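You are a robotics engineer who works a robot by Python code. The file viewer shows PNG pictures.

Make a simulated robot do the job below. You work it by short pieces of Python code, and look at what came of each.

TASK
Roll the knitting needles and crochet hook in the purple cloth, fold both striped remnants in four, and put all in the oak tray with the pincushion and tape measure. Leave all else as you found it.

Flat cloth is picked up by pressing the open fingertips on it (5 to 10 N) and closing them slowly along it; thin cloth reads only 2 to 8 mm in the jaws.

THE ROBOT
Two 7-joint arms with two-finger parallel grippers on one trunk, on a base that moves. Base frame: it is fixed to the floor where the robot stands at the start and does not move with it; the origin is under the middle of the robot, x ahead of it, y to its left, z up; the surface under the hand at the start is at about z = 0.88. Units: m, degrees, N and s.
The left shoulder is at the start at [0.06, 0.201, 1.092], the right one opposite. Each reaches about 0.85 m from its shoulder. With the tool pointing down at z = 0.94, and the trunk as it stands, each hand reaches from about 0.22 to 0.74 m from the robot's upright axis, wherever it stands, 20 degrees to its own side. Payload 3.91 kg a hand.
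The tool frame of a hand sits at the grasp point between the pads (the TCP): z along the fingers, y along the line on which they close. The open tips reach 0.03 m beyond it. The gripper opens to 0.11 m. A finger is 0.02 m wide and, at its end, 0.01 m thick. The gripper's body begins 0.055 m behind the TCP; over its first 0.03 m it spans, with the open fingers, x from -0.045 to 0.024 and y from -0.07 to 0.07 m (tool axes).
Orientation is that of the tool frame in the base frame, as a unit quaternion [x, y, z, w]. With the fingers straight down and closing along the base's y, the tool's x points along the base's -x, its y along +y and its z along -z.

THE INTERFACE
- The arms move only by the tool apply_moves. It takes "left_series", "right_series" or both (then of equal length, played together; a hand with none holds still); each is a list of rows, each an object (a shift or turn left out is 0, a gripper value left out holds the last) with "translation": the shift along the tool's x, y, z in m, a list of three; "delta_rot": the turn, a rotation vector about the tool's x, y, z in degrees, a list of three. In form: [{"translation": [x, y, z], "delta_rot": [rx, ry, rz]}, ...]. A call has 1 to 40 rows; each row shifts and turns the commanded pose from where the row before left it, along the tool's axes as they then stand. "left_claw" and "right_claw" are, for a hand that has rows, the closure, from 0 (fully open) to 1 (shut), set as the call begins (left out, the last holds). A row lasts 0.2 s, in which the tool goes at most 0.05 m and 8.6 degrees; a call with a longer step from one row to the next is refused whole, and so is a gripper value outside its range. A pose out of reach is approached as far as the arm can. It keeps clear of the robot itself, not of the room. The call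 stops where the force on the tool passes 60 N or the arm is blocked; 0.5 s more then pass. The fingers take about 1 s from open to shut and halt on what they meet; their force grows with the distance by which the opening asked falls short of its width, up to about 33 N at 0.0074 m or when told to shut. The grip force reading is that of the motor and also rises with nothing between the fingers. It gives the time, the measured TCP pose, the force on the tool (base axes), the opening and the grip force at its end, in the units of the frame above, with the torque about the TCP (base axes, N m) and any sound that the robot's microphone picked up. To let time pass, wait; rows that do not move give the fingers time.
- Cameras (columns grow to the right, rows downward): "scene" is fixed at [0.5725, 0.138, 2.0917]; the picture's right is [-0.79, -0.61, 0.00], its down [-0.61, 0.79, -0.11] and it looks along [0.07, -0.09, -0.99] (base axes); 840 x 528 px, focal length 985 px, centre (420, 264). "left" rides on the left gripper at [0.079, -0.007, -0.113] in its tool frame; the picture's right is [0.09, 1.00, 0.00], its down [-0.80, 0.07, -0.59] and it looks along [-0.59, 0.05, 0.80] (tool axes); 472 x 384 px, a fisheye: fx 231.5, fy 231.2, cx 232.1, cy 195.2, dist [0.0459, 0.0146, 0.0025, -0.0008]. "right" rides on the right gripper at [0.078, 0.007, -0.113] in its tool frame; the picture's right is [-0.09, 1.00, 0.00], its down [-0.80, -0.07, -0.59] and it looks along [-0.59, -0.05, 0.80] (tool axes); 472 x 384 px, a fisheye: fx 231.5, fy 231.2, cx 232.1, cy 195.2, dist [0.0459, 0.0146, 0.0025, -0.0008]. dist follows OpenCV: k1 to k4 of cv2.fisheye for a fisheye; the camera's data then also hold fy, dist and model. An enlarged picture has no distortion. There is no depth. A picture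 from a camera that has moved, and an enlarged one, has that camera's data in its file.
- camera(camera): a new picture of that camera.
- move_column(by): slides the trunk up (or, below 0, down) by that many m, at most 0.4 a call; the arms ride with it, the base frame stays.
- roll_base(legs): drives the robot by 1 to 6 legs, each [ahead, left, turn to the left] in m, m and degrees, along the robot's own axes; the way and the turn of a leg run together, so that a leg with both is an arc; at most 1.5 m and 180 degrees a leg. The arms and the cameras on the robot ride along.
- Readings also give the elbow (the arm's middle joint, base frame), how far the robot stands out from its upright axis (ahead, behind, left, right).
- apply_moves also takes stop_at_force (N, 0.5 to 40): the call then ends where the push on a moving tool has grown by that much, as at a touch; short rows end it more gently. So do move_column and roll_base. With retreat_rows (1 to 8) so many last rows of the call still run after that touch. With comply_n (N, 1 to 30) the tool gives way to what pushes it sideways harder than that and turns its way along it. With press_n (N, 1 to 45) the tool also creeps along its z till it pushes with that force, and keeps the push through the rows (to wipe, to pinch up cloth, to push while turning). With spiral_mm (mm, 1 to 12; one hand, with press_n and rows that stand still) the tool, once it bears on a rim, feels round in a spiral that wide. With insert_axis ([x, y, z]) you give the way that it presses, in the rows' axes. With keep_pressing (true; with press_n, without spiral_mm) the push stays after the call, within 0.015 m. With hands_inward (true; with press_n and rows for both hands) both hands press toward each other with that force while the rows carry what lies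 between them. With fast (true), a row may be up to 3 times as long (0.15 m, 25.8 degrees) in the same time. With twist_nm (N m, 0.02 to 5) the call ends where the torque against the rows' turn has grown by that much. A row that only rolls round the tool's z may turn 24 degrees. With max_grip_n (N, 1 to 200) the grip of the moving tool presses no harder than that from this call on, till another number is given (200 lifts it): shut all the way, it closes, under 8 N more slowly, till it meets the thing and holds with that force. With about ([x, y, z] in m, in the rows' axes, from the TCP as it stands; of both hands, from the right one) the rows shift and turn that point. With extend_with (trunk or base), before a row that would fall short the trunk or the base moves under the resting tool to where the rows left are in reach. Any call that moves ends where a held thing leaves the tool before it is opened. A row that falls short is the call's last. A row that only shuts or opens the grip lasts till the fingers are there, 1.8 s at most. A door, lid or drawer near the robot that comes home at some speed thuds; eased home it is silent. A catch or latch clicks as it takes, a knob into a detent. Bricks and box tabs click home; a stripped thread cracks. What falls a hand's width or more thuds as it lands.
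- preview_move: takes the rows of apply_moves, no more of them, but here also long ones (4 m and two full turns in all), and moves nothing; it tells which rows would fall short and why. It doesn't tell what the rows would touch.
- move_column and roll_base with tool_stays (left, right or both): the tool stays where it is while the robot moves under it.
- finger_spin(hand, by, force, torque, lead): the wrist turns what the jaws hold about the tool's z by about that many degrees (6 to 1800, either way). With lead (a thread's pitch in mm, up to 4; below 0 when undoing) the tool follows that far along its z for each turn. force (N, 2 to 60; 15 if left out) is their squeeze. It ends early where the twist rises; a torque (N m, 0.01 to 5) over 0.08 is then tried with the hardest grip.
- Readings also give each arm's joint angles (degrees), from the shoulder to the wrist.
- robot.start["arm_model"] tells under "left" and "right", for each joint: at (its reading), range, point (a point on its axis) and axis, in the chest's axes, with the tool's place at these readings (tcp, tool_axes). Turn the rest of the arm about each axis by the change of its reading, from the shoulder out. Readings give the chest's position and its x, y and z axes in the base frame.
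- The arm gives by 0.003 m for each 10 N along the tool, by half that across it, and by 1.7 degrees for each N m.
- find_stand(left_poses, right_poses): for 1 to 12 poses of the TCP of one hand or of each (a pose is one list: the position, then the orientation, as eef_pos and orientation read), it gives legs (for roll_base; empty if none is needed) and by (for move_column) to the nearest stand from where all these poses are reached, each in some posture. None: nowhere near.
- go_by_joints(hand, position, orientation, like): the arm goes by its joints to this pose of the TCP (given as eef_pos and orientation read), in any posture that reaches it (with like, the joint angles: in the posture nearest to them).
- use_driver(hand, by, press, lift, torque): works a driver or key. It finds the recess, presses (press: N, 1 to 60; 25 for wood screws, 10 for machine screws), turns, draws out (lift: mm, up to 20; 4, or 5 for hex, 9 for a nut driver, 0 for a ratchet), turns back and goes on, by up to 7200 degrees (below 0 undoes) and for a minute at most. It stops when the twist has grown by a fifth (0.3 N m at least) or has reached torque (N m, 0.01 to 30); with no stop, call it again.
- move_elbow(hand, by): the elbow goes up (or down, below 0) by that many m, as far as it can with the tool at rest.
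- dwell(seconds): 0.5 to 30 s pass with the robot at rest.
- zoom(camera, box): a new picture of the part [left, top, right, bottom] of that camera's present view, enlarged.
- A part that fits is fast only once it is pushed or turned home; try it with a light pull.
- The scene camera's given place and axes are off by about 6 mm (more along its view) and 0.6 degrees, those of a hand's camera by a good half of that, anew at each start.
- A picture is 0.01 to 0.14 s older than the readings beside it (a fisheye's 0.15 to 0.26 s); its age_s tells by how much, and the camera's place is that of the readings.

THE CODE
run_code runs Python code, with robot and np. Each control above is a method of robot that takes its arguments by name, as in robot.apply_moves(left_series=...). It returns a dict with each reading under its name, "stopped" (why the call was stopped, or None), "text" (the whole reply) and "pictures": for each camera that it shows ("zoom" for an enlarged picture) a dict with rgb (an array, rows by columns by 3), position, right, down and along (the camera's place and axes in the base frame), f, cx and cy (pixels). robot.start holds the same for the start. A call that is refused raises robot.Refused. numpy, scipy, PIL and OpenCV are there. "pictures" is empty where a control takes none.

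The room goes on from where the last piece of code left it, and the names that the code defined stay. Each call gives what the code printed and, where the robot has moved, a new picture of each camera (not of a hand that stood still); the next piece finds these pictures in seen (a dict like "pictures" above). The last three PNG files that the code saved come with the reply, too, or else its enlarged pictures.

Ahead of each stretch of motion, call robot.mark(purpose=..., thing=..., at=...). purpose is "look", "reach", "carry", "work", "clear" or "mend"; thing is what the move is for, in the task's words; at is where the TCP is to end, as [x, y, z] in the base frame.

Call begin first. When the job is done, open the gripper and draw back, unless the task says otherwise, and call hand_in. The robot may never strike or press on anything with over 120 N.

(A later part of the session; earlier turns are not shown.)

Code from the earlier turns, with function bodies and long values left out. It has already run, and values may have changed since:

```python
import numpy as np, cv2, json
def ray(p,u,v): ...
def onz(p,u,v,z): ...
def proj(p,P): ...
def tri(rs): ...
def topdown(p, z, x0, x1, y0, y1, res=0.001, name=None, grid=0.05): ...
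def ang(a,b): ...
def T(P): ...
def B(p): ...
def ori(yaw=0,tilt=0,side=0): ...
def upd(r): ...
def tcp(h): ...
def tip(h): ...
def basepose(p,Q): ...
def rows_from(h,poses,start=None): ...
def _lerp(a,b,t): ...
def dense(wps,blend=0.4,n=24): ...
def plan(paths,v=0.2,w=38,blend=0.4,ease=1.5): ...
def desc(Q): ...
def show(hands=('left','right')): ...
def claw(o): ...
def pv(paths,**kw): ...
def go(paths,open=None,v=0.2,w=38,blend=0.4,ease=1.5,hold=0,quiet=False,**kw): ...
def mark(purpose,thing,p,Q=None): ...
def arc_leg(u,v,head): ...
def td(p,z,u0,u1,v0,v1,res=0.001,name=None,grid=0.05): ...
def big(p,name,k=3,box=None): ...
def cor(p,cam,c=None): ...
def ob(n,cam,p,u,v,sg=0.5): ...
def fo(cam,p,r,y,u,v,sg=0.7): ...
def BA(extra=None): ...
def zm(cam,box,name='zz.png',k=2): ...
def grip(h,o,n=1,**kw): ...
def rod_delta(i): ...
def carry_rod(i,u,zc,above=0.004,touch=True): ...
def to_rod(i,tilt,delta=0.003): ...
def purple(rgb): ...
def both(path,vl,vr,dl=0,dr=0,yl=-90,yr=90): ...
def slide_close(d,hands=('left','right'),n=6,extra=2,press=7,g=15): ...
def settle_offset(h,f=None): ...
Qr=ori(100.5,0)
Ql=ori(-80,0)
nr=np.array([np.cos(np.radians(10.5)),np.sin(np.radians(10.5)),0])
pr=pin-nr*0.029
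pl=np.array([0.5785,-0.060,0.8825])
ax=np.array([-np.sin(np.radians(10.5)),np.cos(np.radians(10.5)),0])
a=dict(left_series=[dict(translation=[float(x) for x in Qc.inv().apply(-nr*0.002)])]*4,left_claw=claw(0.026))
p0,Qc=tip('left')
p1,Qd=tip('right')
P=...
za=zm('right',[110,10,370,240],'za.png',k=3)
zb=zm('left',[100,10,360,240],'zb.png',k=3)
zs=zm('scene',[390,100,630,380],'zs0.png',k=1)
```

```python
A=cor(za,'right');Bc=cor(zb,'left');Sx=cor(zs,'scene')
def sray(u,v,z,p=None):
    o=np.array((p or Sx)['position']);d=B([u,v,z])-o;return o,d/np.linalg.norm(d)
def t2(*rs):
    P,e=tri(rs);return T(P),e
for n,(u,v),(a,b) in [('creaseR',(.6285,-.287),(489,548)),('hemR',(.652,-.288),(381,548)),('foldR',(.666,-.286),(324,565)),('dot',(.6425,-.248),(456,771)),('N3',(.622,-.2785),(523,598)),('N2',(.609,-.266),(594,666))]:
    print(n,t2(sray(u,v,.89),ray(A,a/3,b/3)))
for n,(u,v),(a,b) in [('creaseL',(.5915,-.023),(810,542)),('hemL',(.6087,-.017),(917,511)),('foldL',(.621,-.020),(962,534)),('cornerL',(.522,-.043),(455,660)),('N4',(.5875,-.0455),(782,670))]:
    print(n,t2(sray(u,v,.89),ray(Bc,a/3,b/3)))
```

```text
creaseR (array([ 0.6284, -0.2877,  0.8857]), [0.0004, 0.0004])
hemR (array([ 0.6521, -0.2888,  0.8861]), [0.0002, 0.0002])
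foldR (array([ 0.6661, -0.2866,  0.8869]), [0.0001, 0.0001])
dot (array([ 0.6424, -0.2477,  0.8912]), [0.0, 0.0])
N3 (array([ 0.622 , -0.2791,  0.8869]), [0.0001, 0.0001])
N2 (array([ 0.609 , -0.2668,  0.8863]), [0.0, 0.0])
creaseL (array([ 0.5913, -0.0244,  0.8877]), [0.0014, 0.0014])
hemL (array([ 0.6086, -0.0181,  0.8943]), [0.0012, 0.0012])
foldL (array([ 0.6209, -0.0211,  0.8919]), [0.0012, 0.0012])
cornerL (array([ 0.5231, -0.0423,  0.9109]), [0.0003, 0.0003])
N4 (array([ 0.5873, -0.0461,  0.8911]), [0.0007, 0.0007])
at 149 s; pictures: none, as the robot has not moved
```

```python
Qr=ori(100,0);Ql=ori(-80,0)
nr=np.array([np.cos(np.radians(10)),np.sin(np.radians(10)),0])
pl=np.array([0.613,-0.080,0.8965]);pr=np.array([0.638,-0.208,0.8955])
P={'left':[(pl+[0,0,0.025],Ql),(pl+[0,0,0.004],Ql)],'right':[(pr+[0,0,0.025],Qr),(pr+[0,0,0.004],Qr)]}
pv(P)
mark('mend','purple cloth',pr-nr*0.05,Qr)
r=go(P,v=0.1,open={'left':0.004,'right':0.004},hold=1)
r=go({'left':[(pl,Ql)],'right':[(pr,Qr)]},v=0.01,ease=0,hold=4,press_n=2)
za=zm('right',[130,20,350,240],'za.png',k=2);zb=zm('left',[130,40,330,240],'zb.png',k=2)
```

```text
rows 5 every row is in reach
left tip [ 0.6128 -0.0794  0.9004] z[-0.001 -0.001 -1.   ] x[-0.172  0.985 -0.001] open 0.0052 grip 0.0 F [-0.1  0.2 -0.2] elb [ 0.39 -0.01  1.34] j [-26.7, 47.8, -19.0, 90.4, -7.4, 48.2, -61.8]
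right tip [ 0.6378 -0.2088  0.8996] z[-0.002 -0.004 -1.   ] x[ 0.173 -0.985  0.004] open 0.0178 grip 0.1 F [ 0.3 -0.5  0.3] elb [ 0.44 -0.41  1.28] j [-8.5, 56.5, 20.4, 78.7, -41.4, 62.2, -53.8]
t 150.8 stopped: None
left tip [ 0.6129 -0.0801  0.8935] z[ 0.006  0.003 -1.   ] x[-0.172  0.985  0.002] open 0.0038 grip 0.1 F [-0.  -0.2  2.4] elb [ 0.39 -0.01  1.34] j [-26.6, 48.6, -19.1, 90.7, -7.6, 46.9, -61.5]
right tip [ 0.6381 -0.2073  0.8943] z[ 0.004  0.001 -1.   ] x[ 0.173 -0.985 -0.001] open 0.0034 grip 0.0 F [-0.9  0.2  3.4] elb [ 0.44 -0.41  1.28] j [-8.5, 56.9, 20.1, 79.0, -41.7, 61.0, -53.5]
t 152.7 stopped: None
at 153 s; pictures: scene, right, left, za.png, zb.png
```

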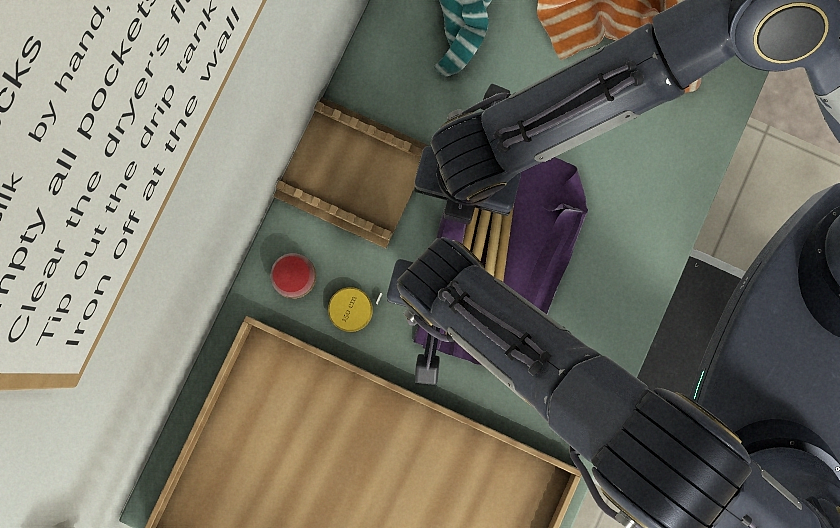

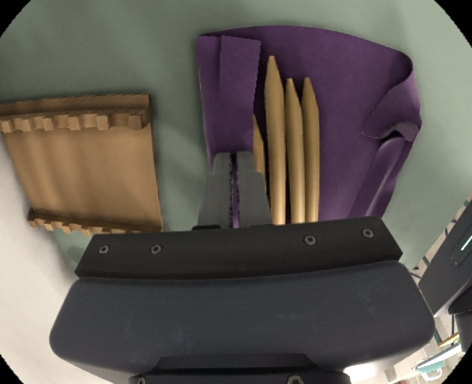

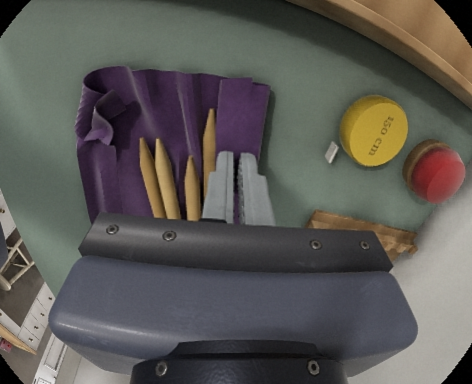

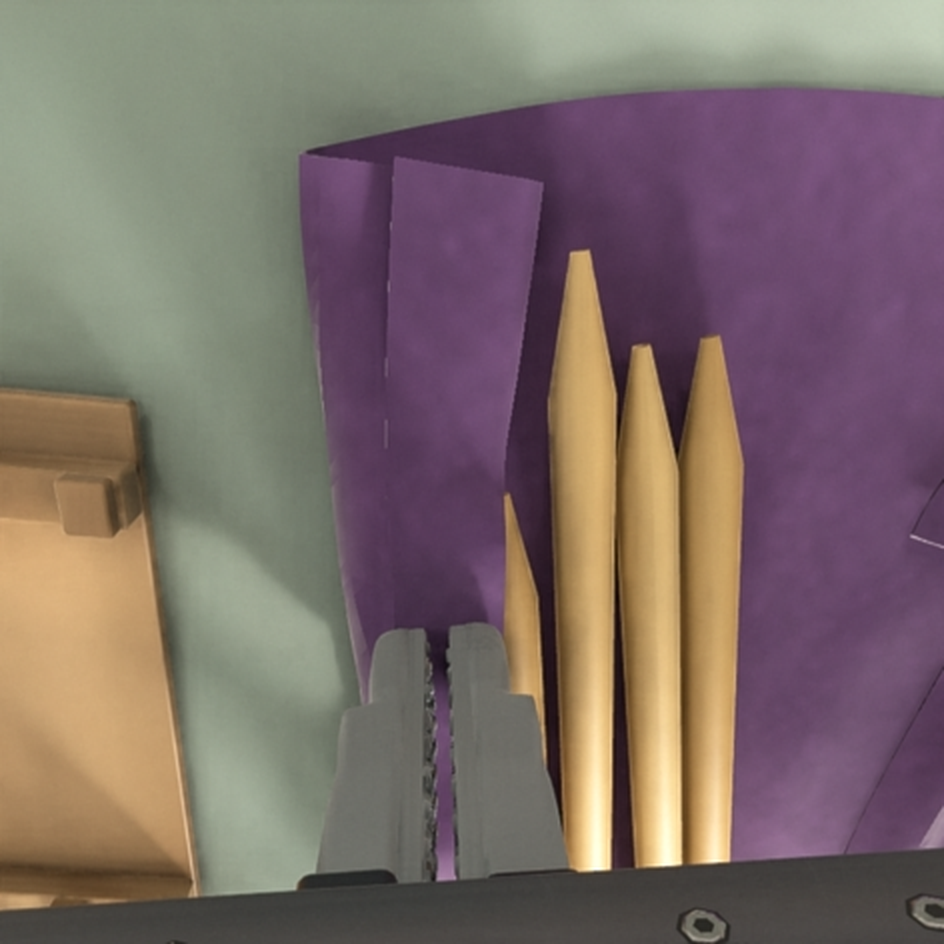

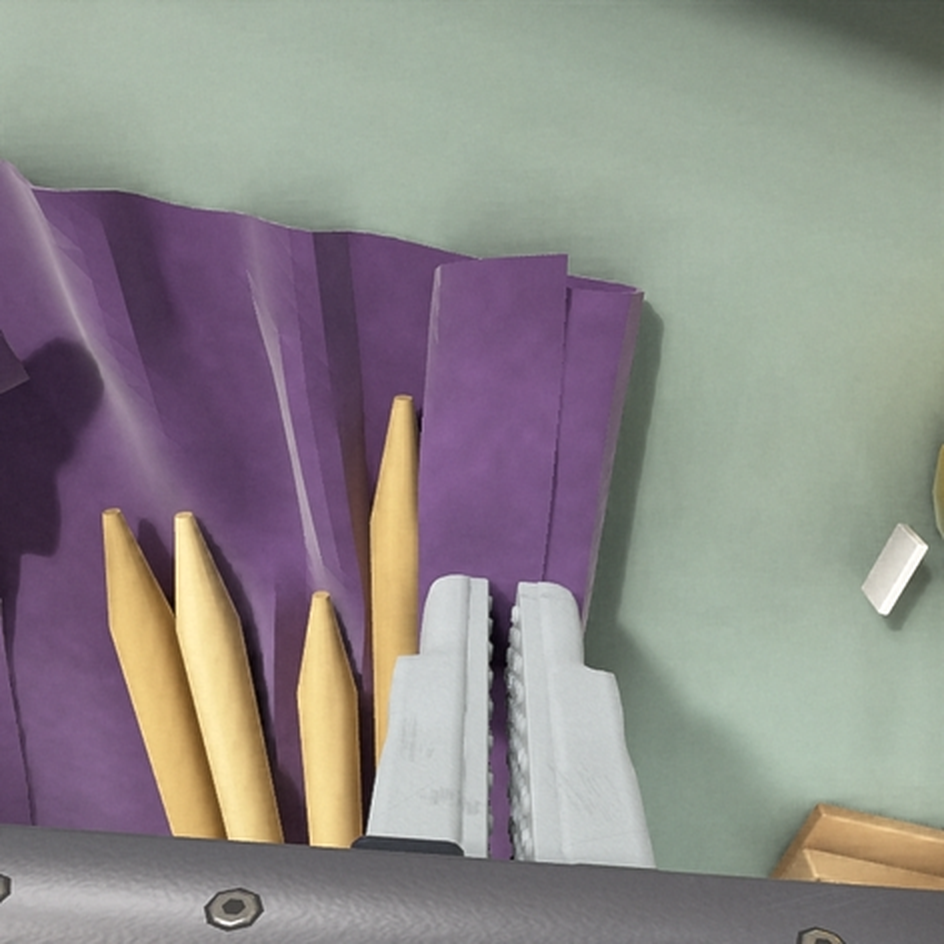

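```python
def stroke(d,n,press=2,hands=('left','right')):
    a={}
    for h in hands:
        dd=d[h] if isinstance(d,dict) else d
        t=tip(h)[1].inv().apply(np.array(dd,float))/n
        a[h+'_series']=[dict(translation=[float(x) for x in t])]*n
    r=upd(robot.apply_moves(**a,press_n=press));show(hands);return r
r=stroke(-nr*0.03,8,1.5)
za=zm('right',[130,20,350,240],'za.png',k=2);zb=zm('left',[130,40,330,240],'zb.png',k=2)
```

```text
left tip [ 0.5835 -0.0857  0.8937] z[ 0.006  0.003 -1.   ] x[-0.172  0.985  0.002] open 0.0039 grip 0.0 F [-0.1  0.1  1.9] elb [ 0.38 -0.01  1.35] j [-29.3, 45.9, -19.6, 97.3, -8.3, 43.7, -59.0]
right tip [ 0.609  -0.2127  0.8944] z[ 0.006 -0.    -1.   ] x[ 0.172 -0.985  0.001] open 0.0033 grip 0.0 F [-0.  -0.5  1.7] elb [ 0.43 -0.41  1.3 ] j [-8.4, 53.3, 19.8, 86.7, -42.1, 57.7, -50.3]
t 155.2 stopped: None
at 155 s; pictures: scene, right, left, za.png, zb.png
```

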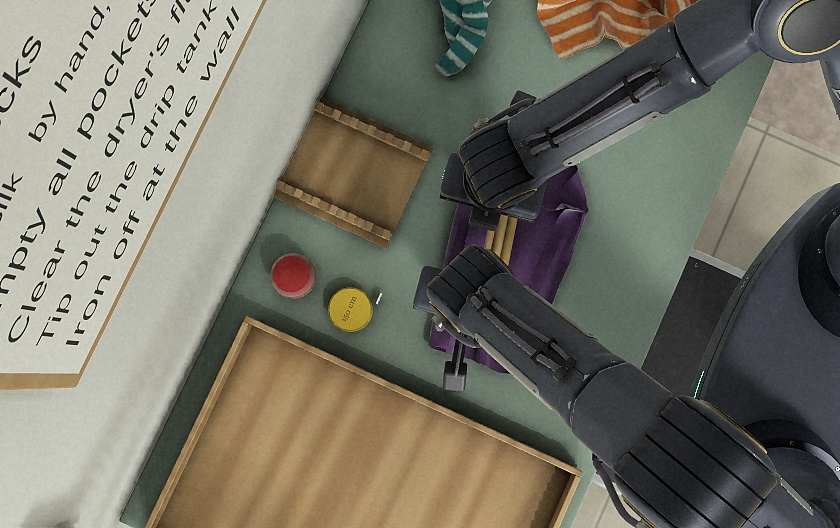

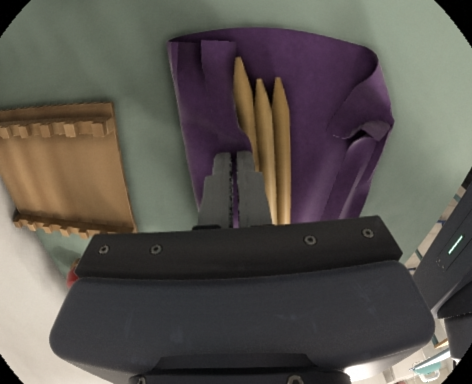

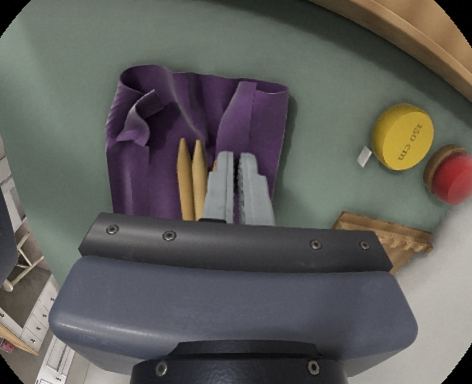

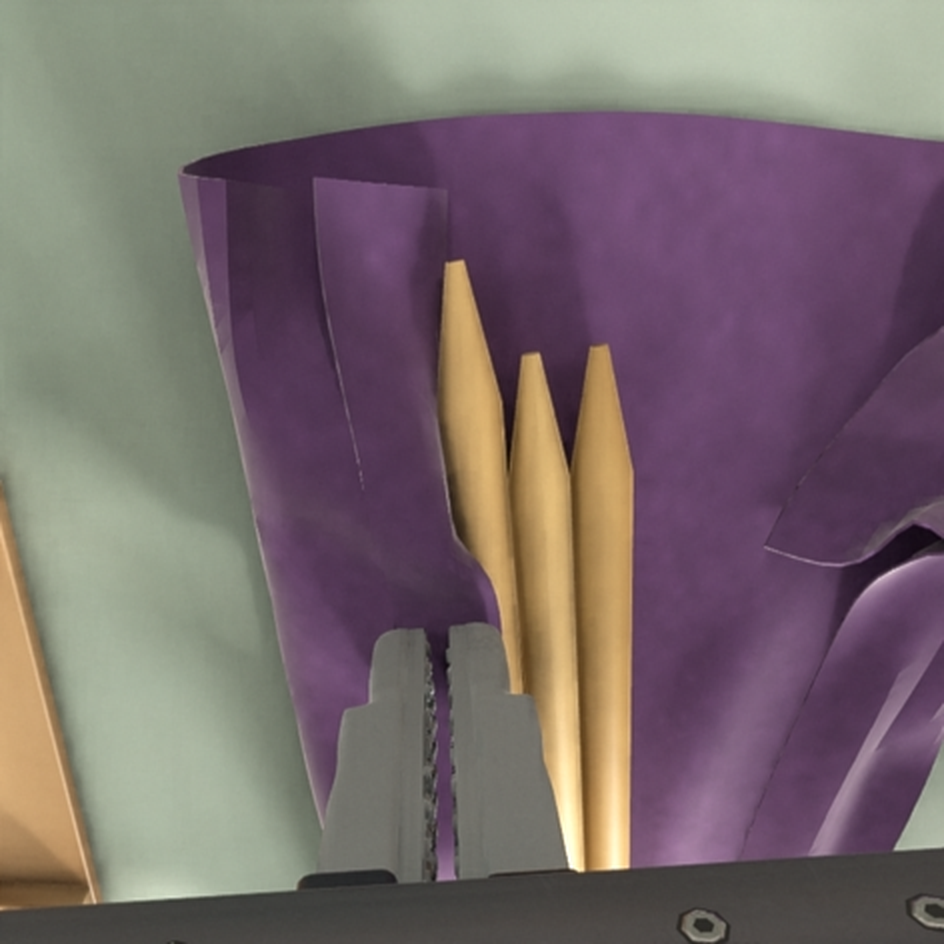

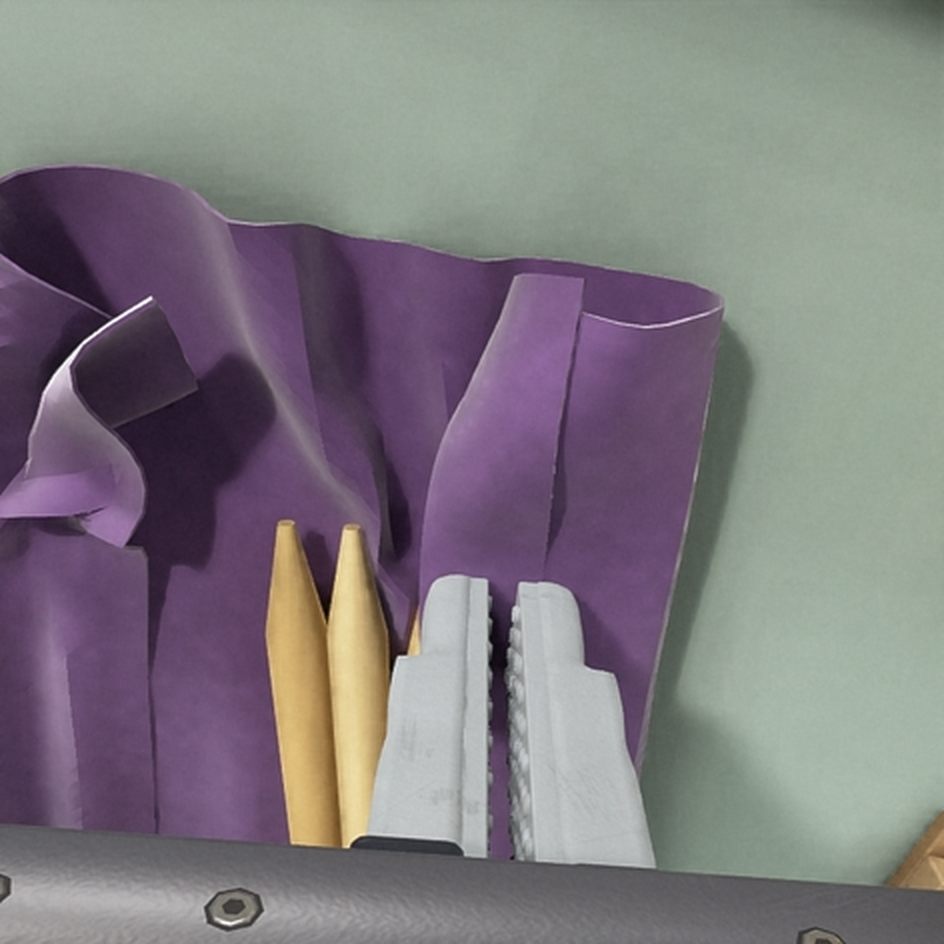

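```python
r=stroke(-nr*0.025,7,1.5)
za=zm('right',[130,20,350,240],'za.png',k=2);zb=zm('left',[130,40,330,240],'zb.png',k=2)
```

```text
left tip [ 0.5592 -0.0897  0.8932] z[ 0.006  0.003 -1.   ] x[-0.172  0.985  0.002] open 0.0040 grip 0.1 F [0.3 0.2 1. ] elb [ 0.37 -0.01  1.36] j [-31.5, 44.0, -19.9, 102.4, -8.9, 41.1, -56.9]
right tip [ 0.5839 -0.2172  0.8944] z[ 0.006 -0.    -1.   ] x[ 0.173 -0.985  0.001] open 0.0034 grip 0.3 F [ 0.6 -0.6  1.3] elb [ 0.42 -0.42  1.31] j [-8.6, 50.4, 19.5, 92.9, -42.5, 55.0, -47.7]
t 157.1 stopped: None
at 157 s; pictures: scene, right, left, za.png, zb.png
```

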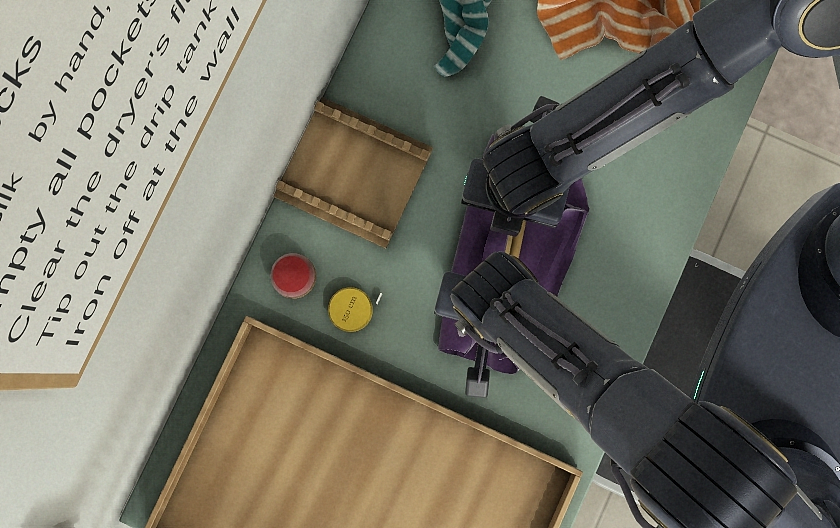

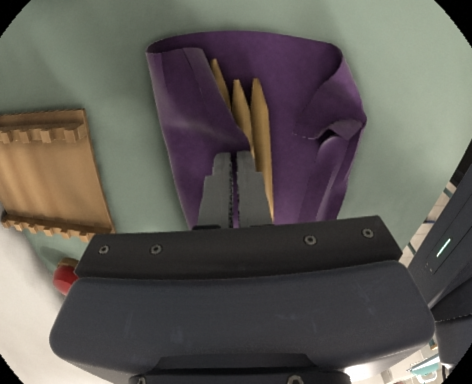

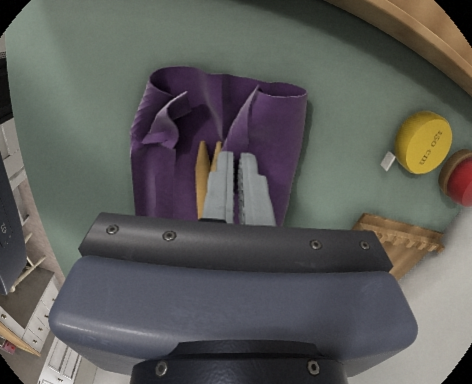

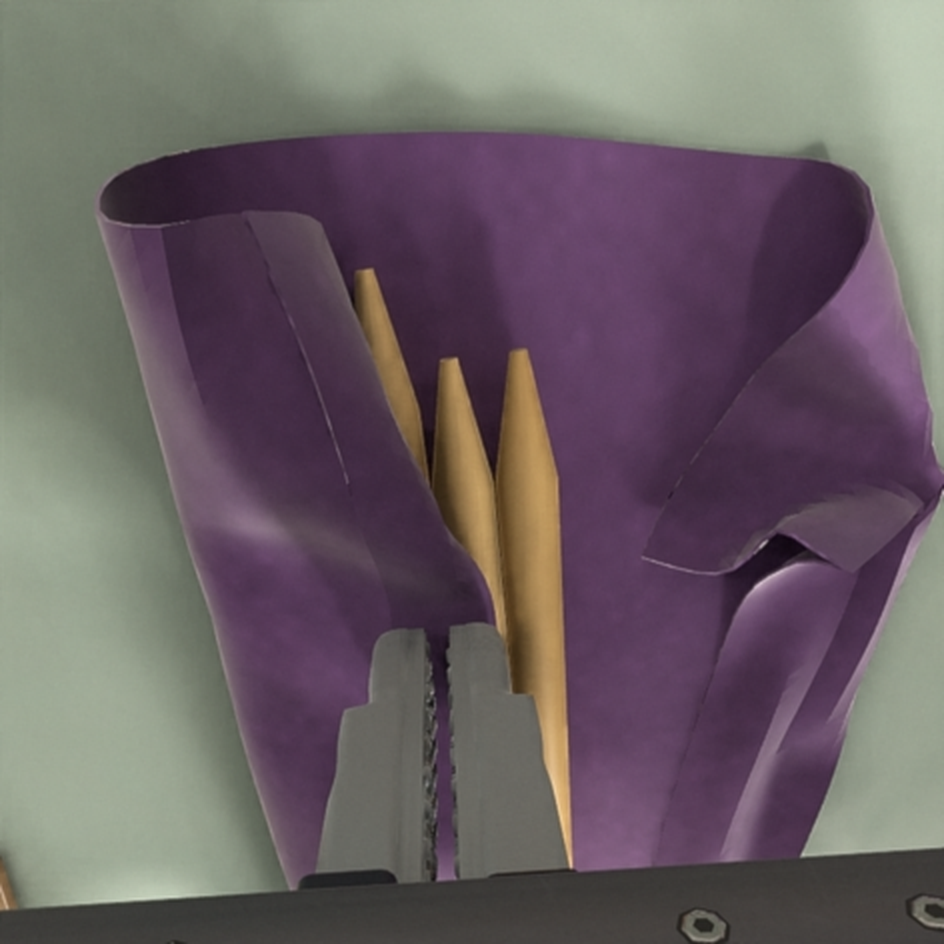

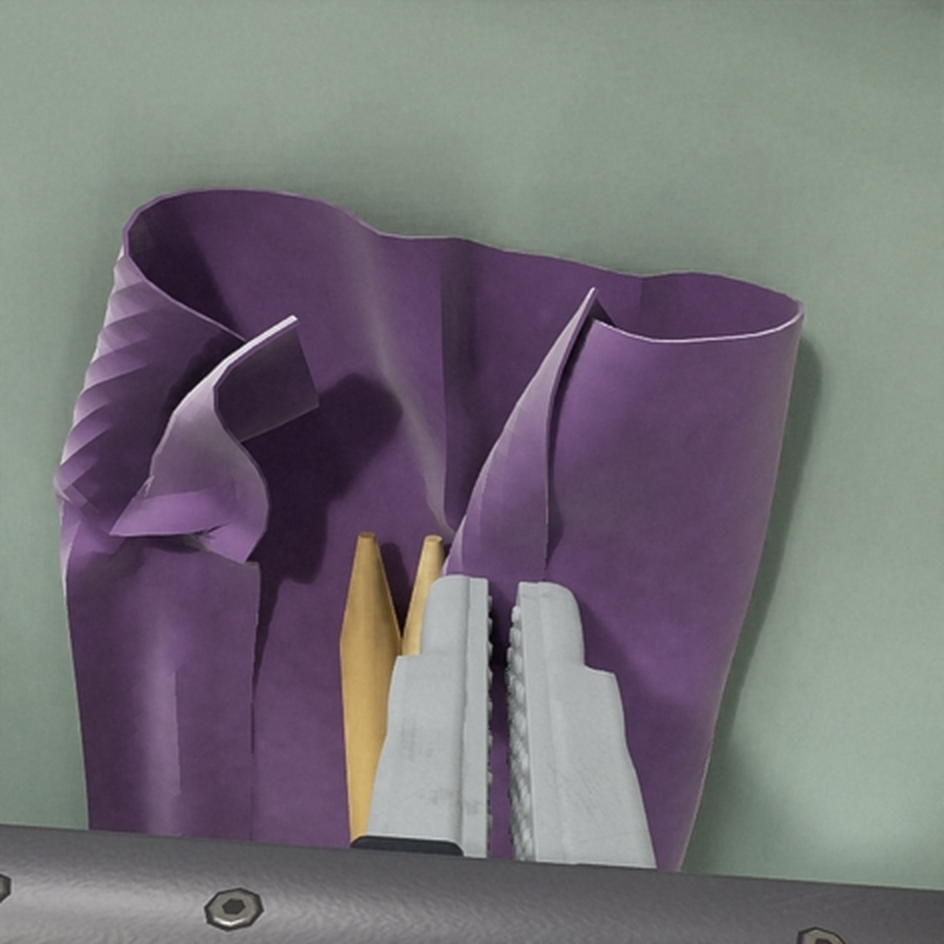

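```python
show()
r=robot.camera(camera='scene'); S=r['pictures']['scene']
from PIL import Image
Image.fromarray(S['rgb']).save('s.png')
L=robot.camera(camera='left')['pictures']['left']; R_=robot.camera(camera='right')['pictures']['right']
Image.fromarray(np.hstack([L['rgb'],R_['rgb']])).resize((1888,768),Image.LANCZOS).save('lr.png')
```

```text
left tip [ 0.5592 -0.0897  0.8932] z[ 0.006  0.003 -1.   ] x[-0.172  0.985  0.002] open 0.0040 grip 0.1 F [0.3 0.2 1. ] elb [ 0.37 -0.01  1.36] j [-31.5, 44.0, -19.9, 102.4, -8.9, 41.1, -56.9]
right tip [ 0.5839 -0.2172  0.8944] z[ 0.006 -0.    -1.   ] x[ 0.173 -0.985  0.001] open 0.0034 grip 0.3 F [ 0.6 -0.6  1.3] elb [ 0.42 -0.42  1.31] j [-8.6, 50.4, 19.5, 92.9, -42.5, 55.0, -47.7]
t 157.1 stopped: None
at 157 s; pictures: s.png, lr.png
```

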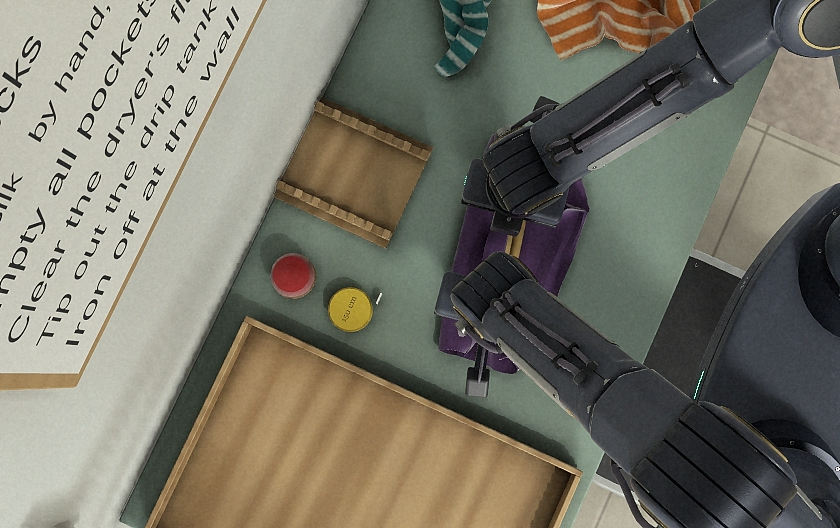

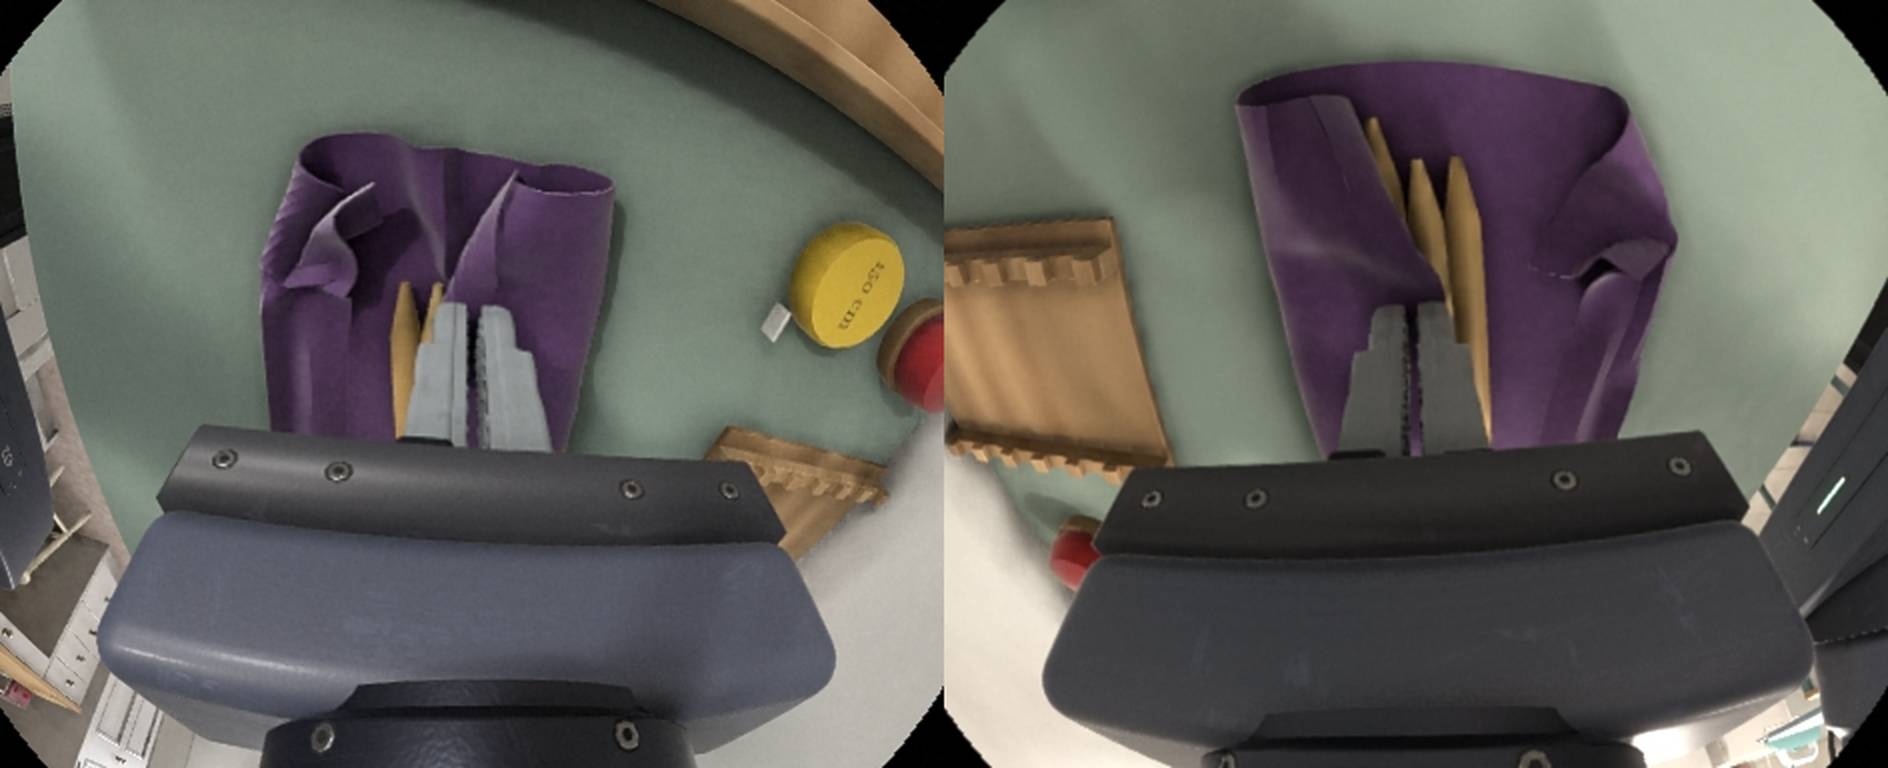

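```python
QL=ori(-80);QR=ori(100)
mark('mend','purple cloth with needles and hook',[0.575,-0.095,0.945],QL)
go({'left':[([0.560,-0.090,0.915],QL),([0.572,-0.095,0.945],QL)],'right':[([0.584,-0.217,0.915],QR),([0.596,-0.228,0.945],QR)]},v=0.1)
L=robot.camera(camera='left')['pictures']['left']; R_=robot.camera(camera='right')['pictures']['right']
zl=zm('left',[110,60,350,260],'zl.png',2); zr=zm('right',[120,50,360,250],'zr.png',2)
zs=zm('scene',[400,150,640,400],'zs.png',2)
```

```text
left tip [ 0.5721 -0.095   0.9447] z[-0.004 -0.001 -1.   ] x[-0.172  0.985 -0.001] open 0.0040 grip 0.1 F [ 0.   0.2 -0.2] elb [0.35 0.   1.38] j [-32.7, 39.8, -19.2, 97.1, -8.8, 51.3, -57.0]
right tip [ 0.5964 -0.2284  0.9439] z[-0.004  0.002 -1.   ] x[ 0.173 -0.985 -0.002] open 0.0034 grip 0.0 F [-0.1 -0.3  0.1] elb [ 0.41 -0.43  1.32] j [-7.5, 46.1, 21.9, 88.9, -38.7, 62.6, -52.8]
t 159.3 stopped: None
at 159 s; pictures: scene, right, left, zl.png, zr.png, zs.png
```

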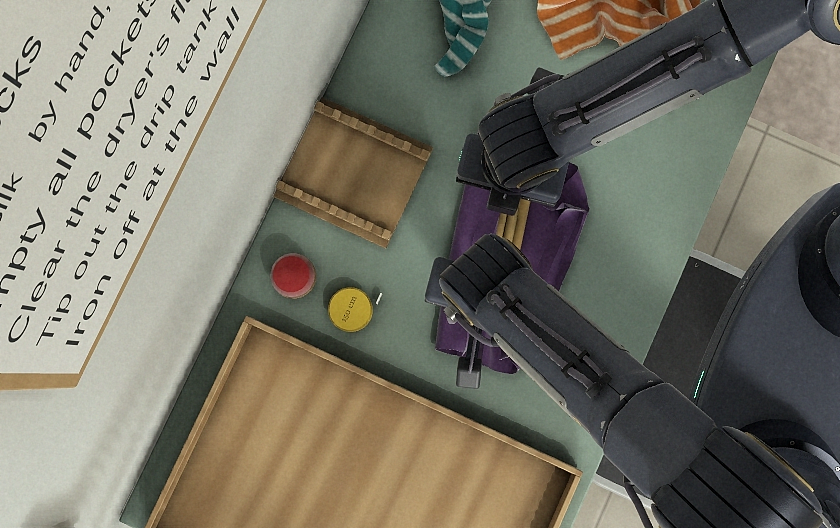

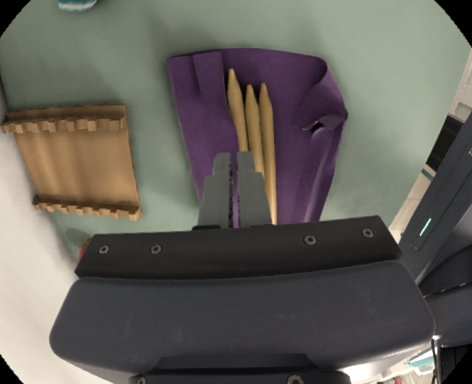

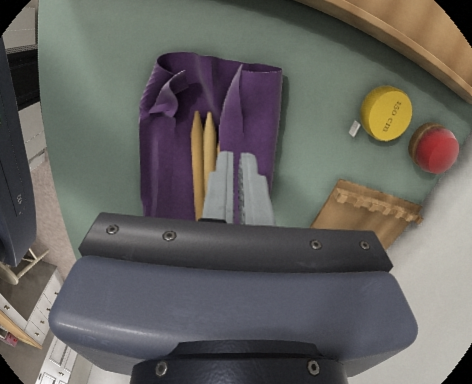

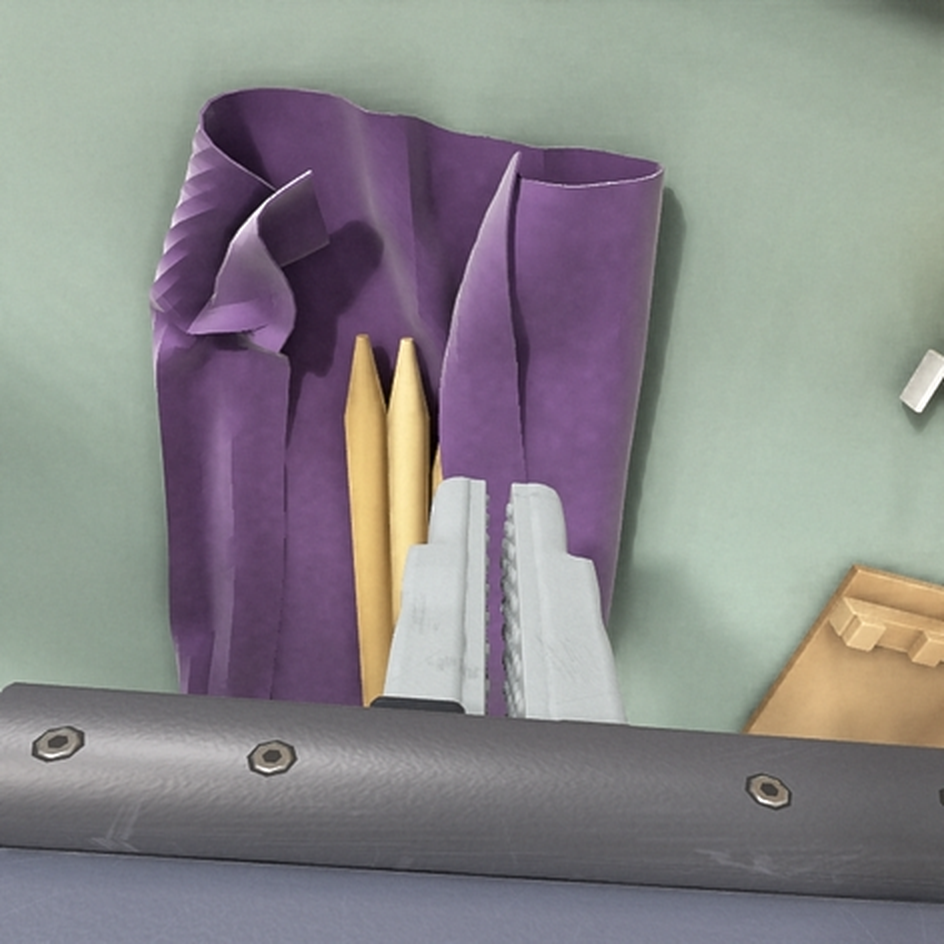

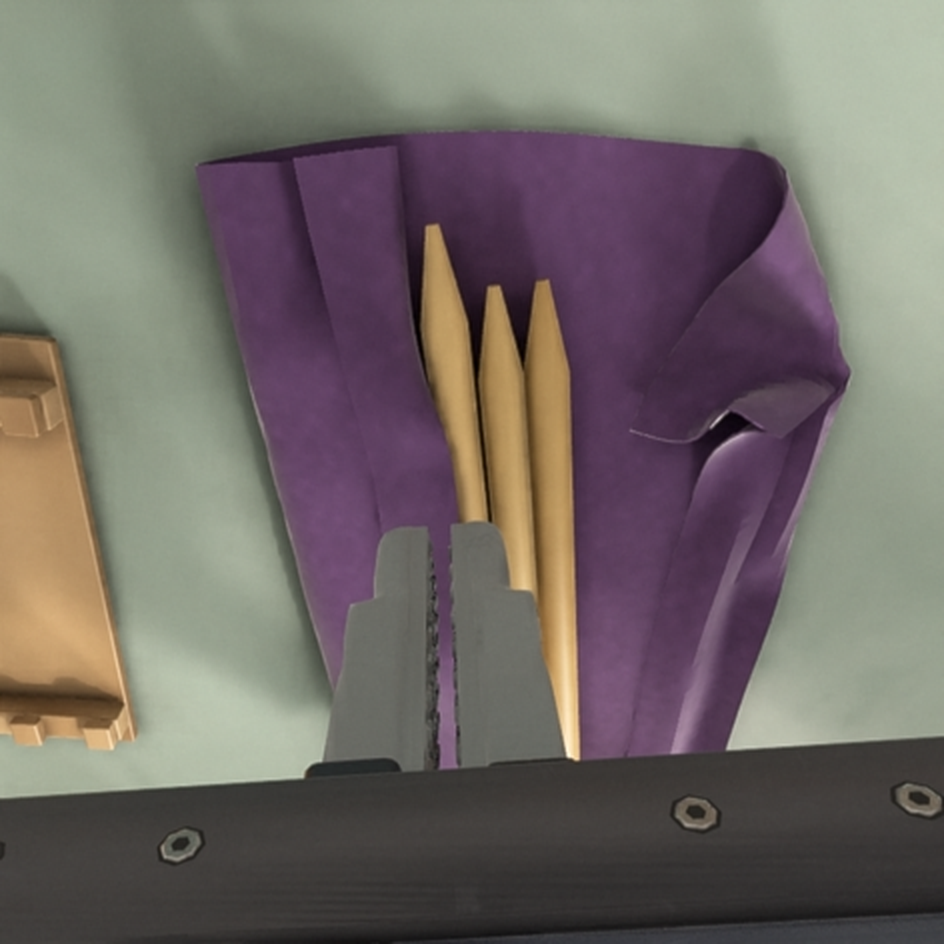

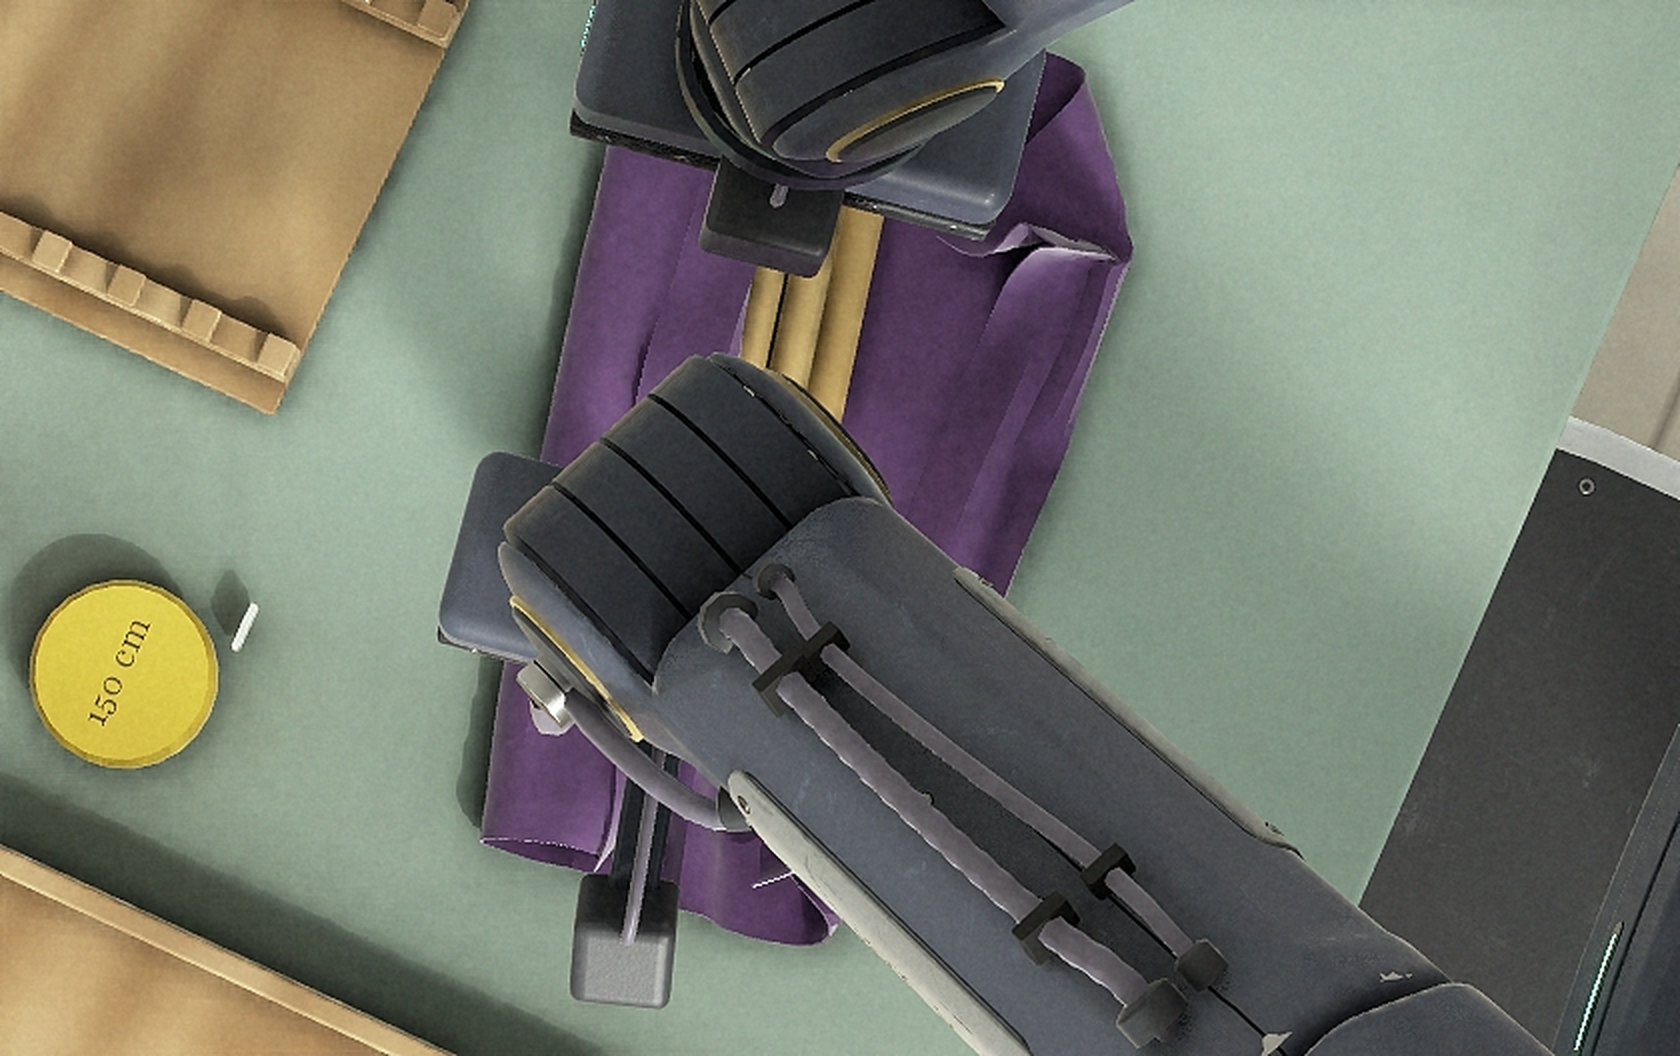

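```python
Lc=cor(zl,'left');Rc=cor(zr,'right')
a=td(Lc,0.888,0.46,0.68,-0.16,0.02,res=0.00025,grid=0.02)
b=td(Rc,0.888,0.46,0.68,-0.34,-0.16,res=0.00025,grid=0.02)
Image.fromarray(np.hstack([a,b])).save('m.png')
Sx=cor(zs,'scene')
td(Sx,0.888,0.46,0.68,-0.34,0.02,res=0.00025,grid=0.02,name='ms.png');
```

```text
at 159 s; pictures: m.png, ms.png
```

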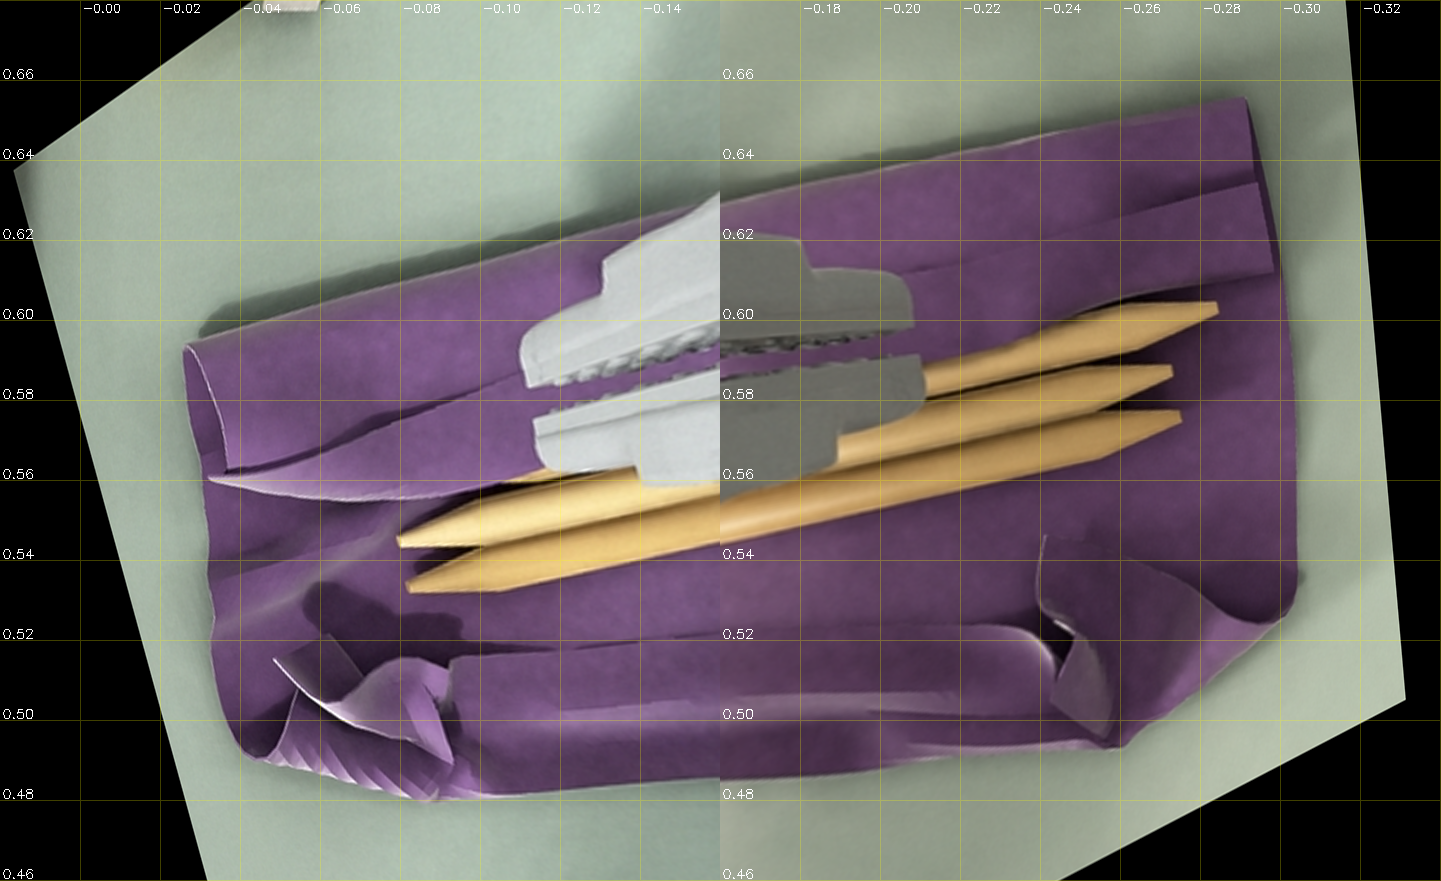

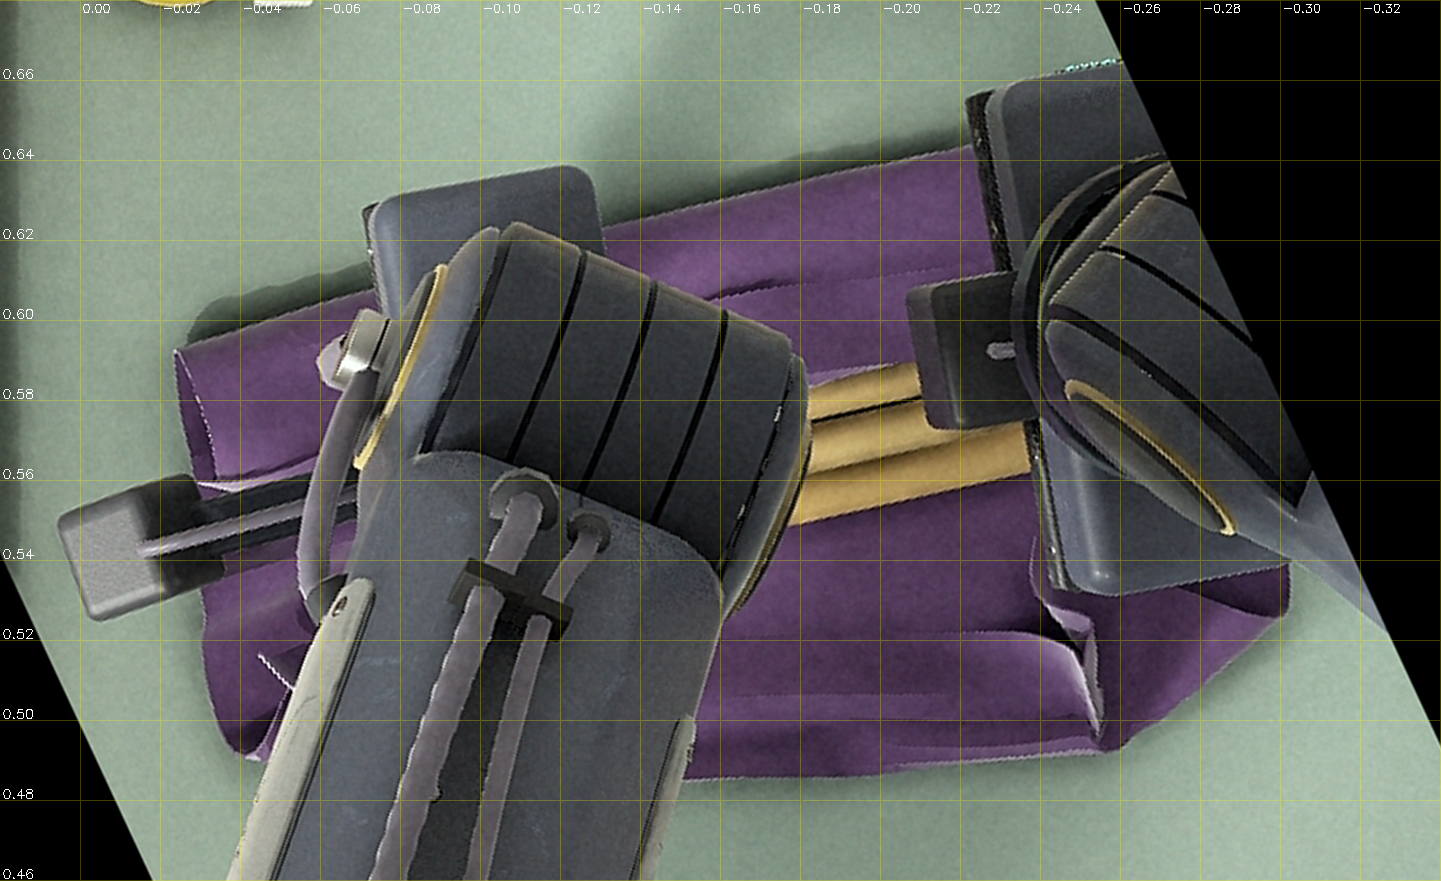

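```python
zl0,zr0,zs0=Lc,Rc,Sx
a_=np.radians(12.4);nr=np.array([np.cos(a_),np.sin(a_),0]);P0=np.array([0.548,-0.178,0])
QR=ori(102.4);QL=ori(-80)
c=P0+0.042*nr
pR=[([c[0],c[1],0.93],QR),([c[0],c[1],0.8835],QR)]
pL=[([0.54,-0.05,0.95],QL),([0.515,-0.03,0.955],QL)]
pv({'left':pL,'right':pR})
mark('mend','needles and hook in the purple cloth',pR[-1][0],QR)
go({'left':pL[:1],'right':pR[:1]},open={'right':0.098,'left':0.03},v=0.08,quiet=True)
go({'left':pL[1:],'right':pR[1:]},v=0.06)
zl=zm('left',[110,60,350,260],'zl.png',2); zr=zm('right',[100,40,380,260],'zr.png',2)
```

```text
rows 4 every row is in reach
left tip [ 0.515  -0.0301  0.955 ] z[-0.001 -0.001 -1.   ] x[-0.169  0.986 -0.001] open 0.0300 grip 0.1 F [ 0.2  0.2 -0.3] elb [0.3  0.05 1.4 ] j [-31.0, 27.2, -22.0, 111.8, -13.3, 47.3, -59.8]
right tip [ 0.5889 -0.1689  0.8832] z[ 0.001  0.001 -1.   ] x[ 0.216 -0.976 -0.001] open 0.0982 grip 0.0 F [-0.2  0.   0. ] elb [ 0.44 -0.38  1.29] j [-13.6, 56.3, 19.4, 87.0, -42.2, 56.2, -47.1]
t 162.6 stopped: None
at 163 s; pictures: scene, right, left, zl.png, zr.png
```

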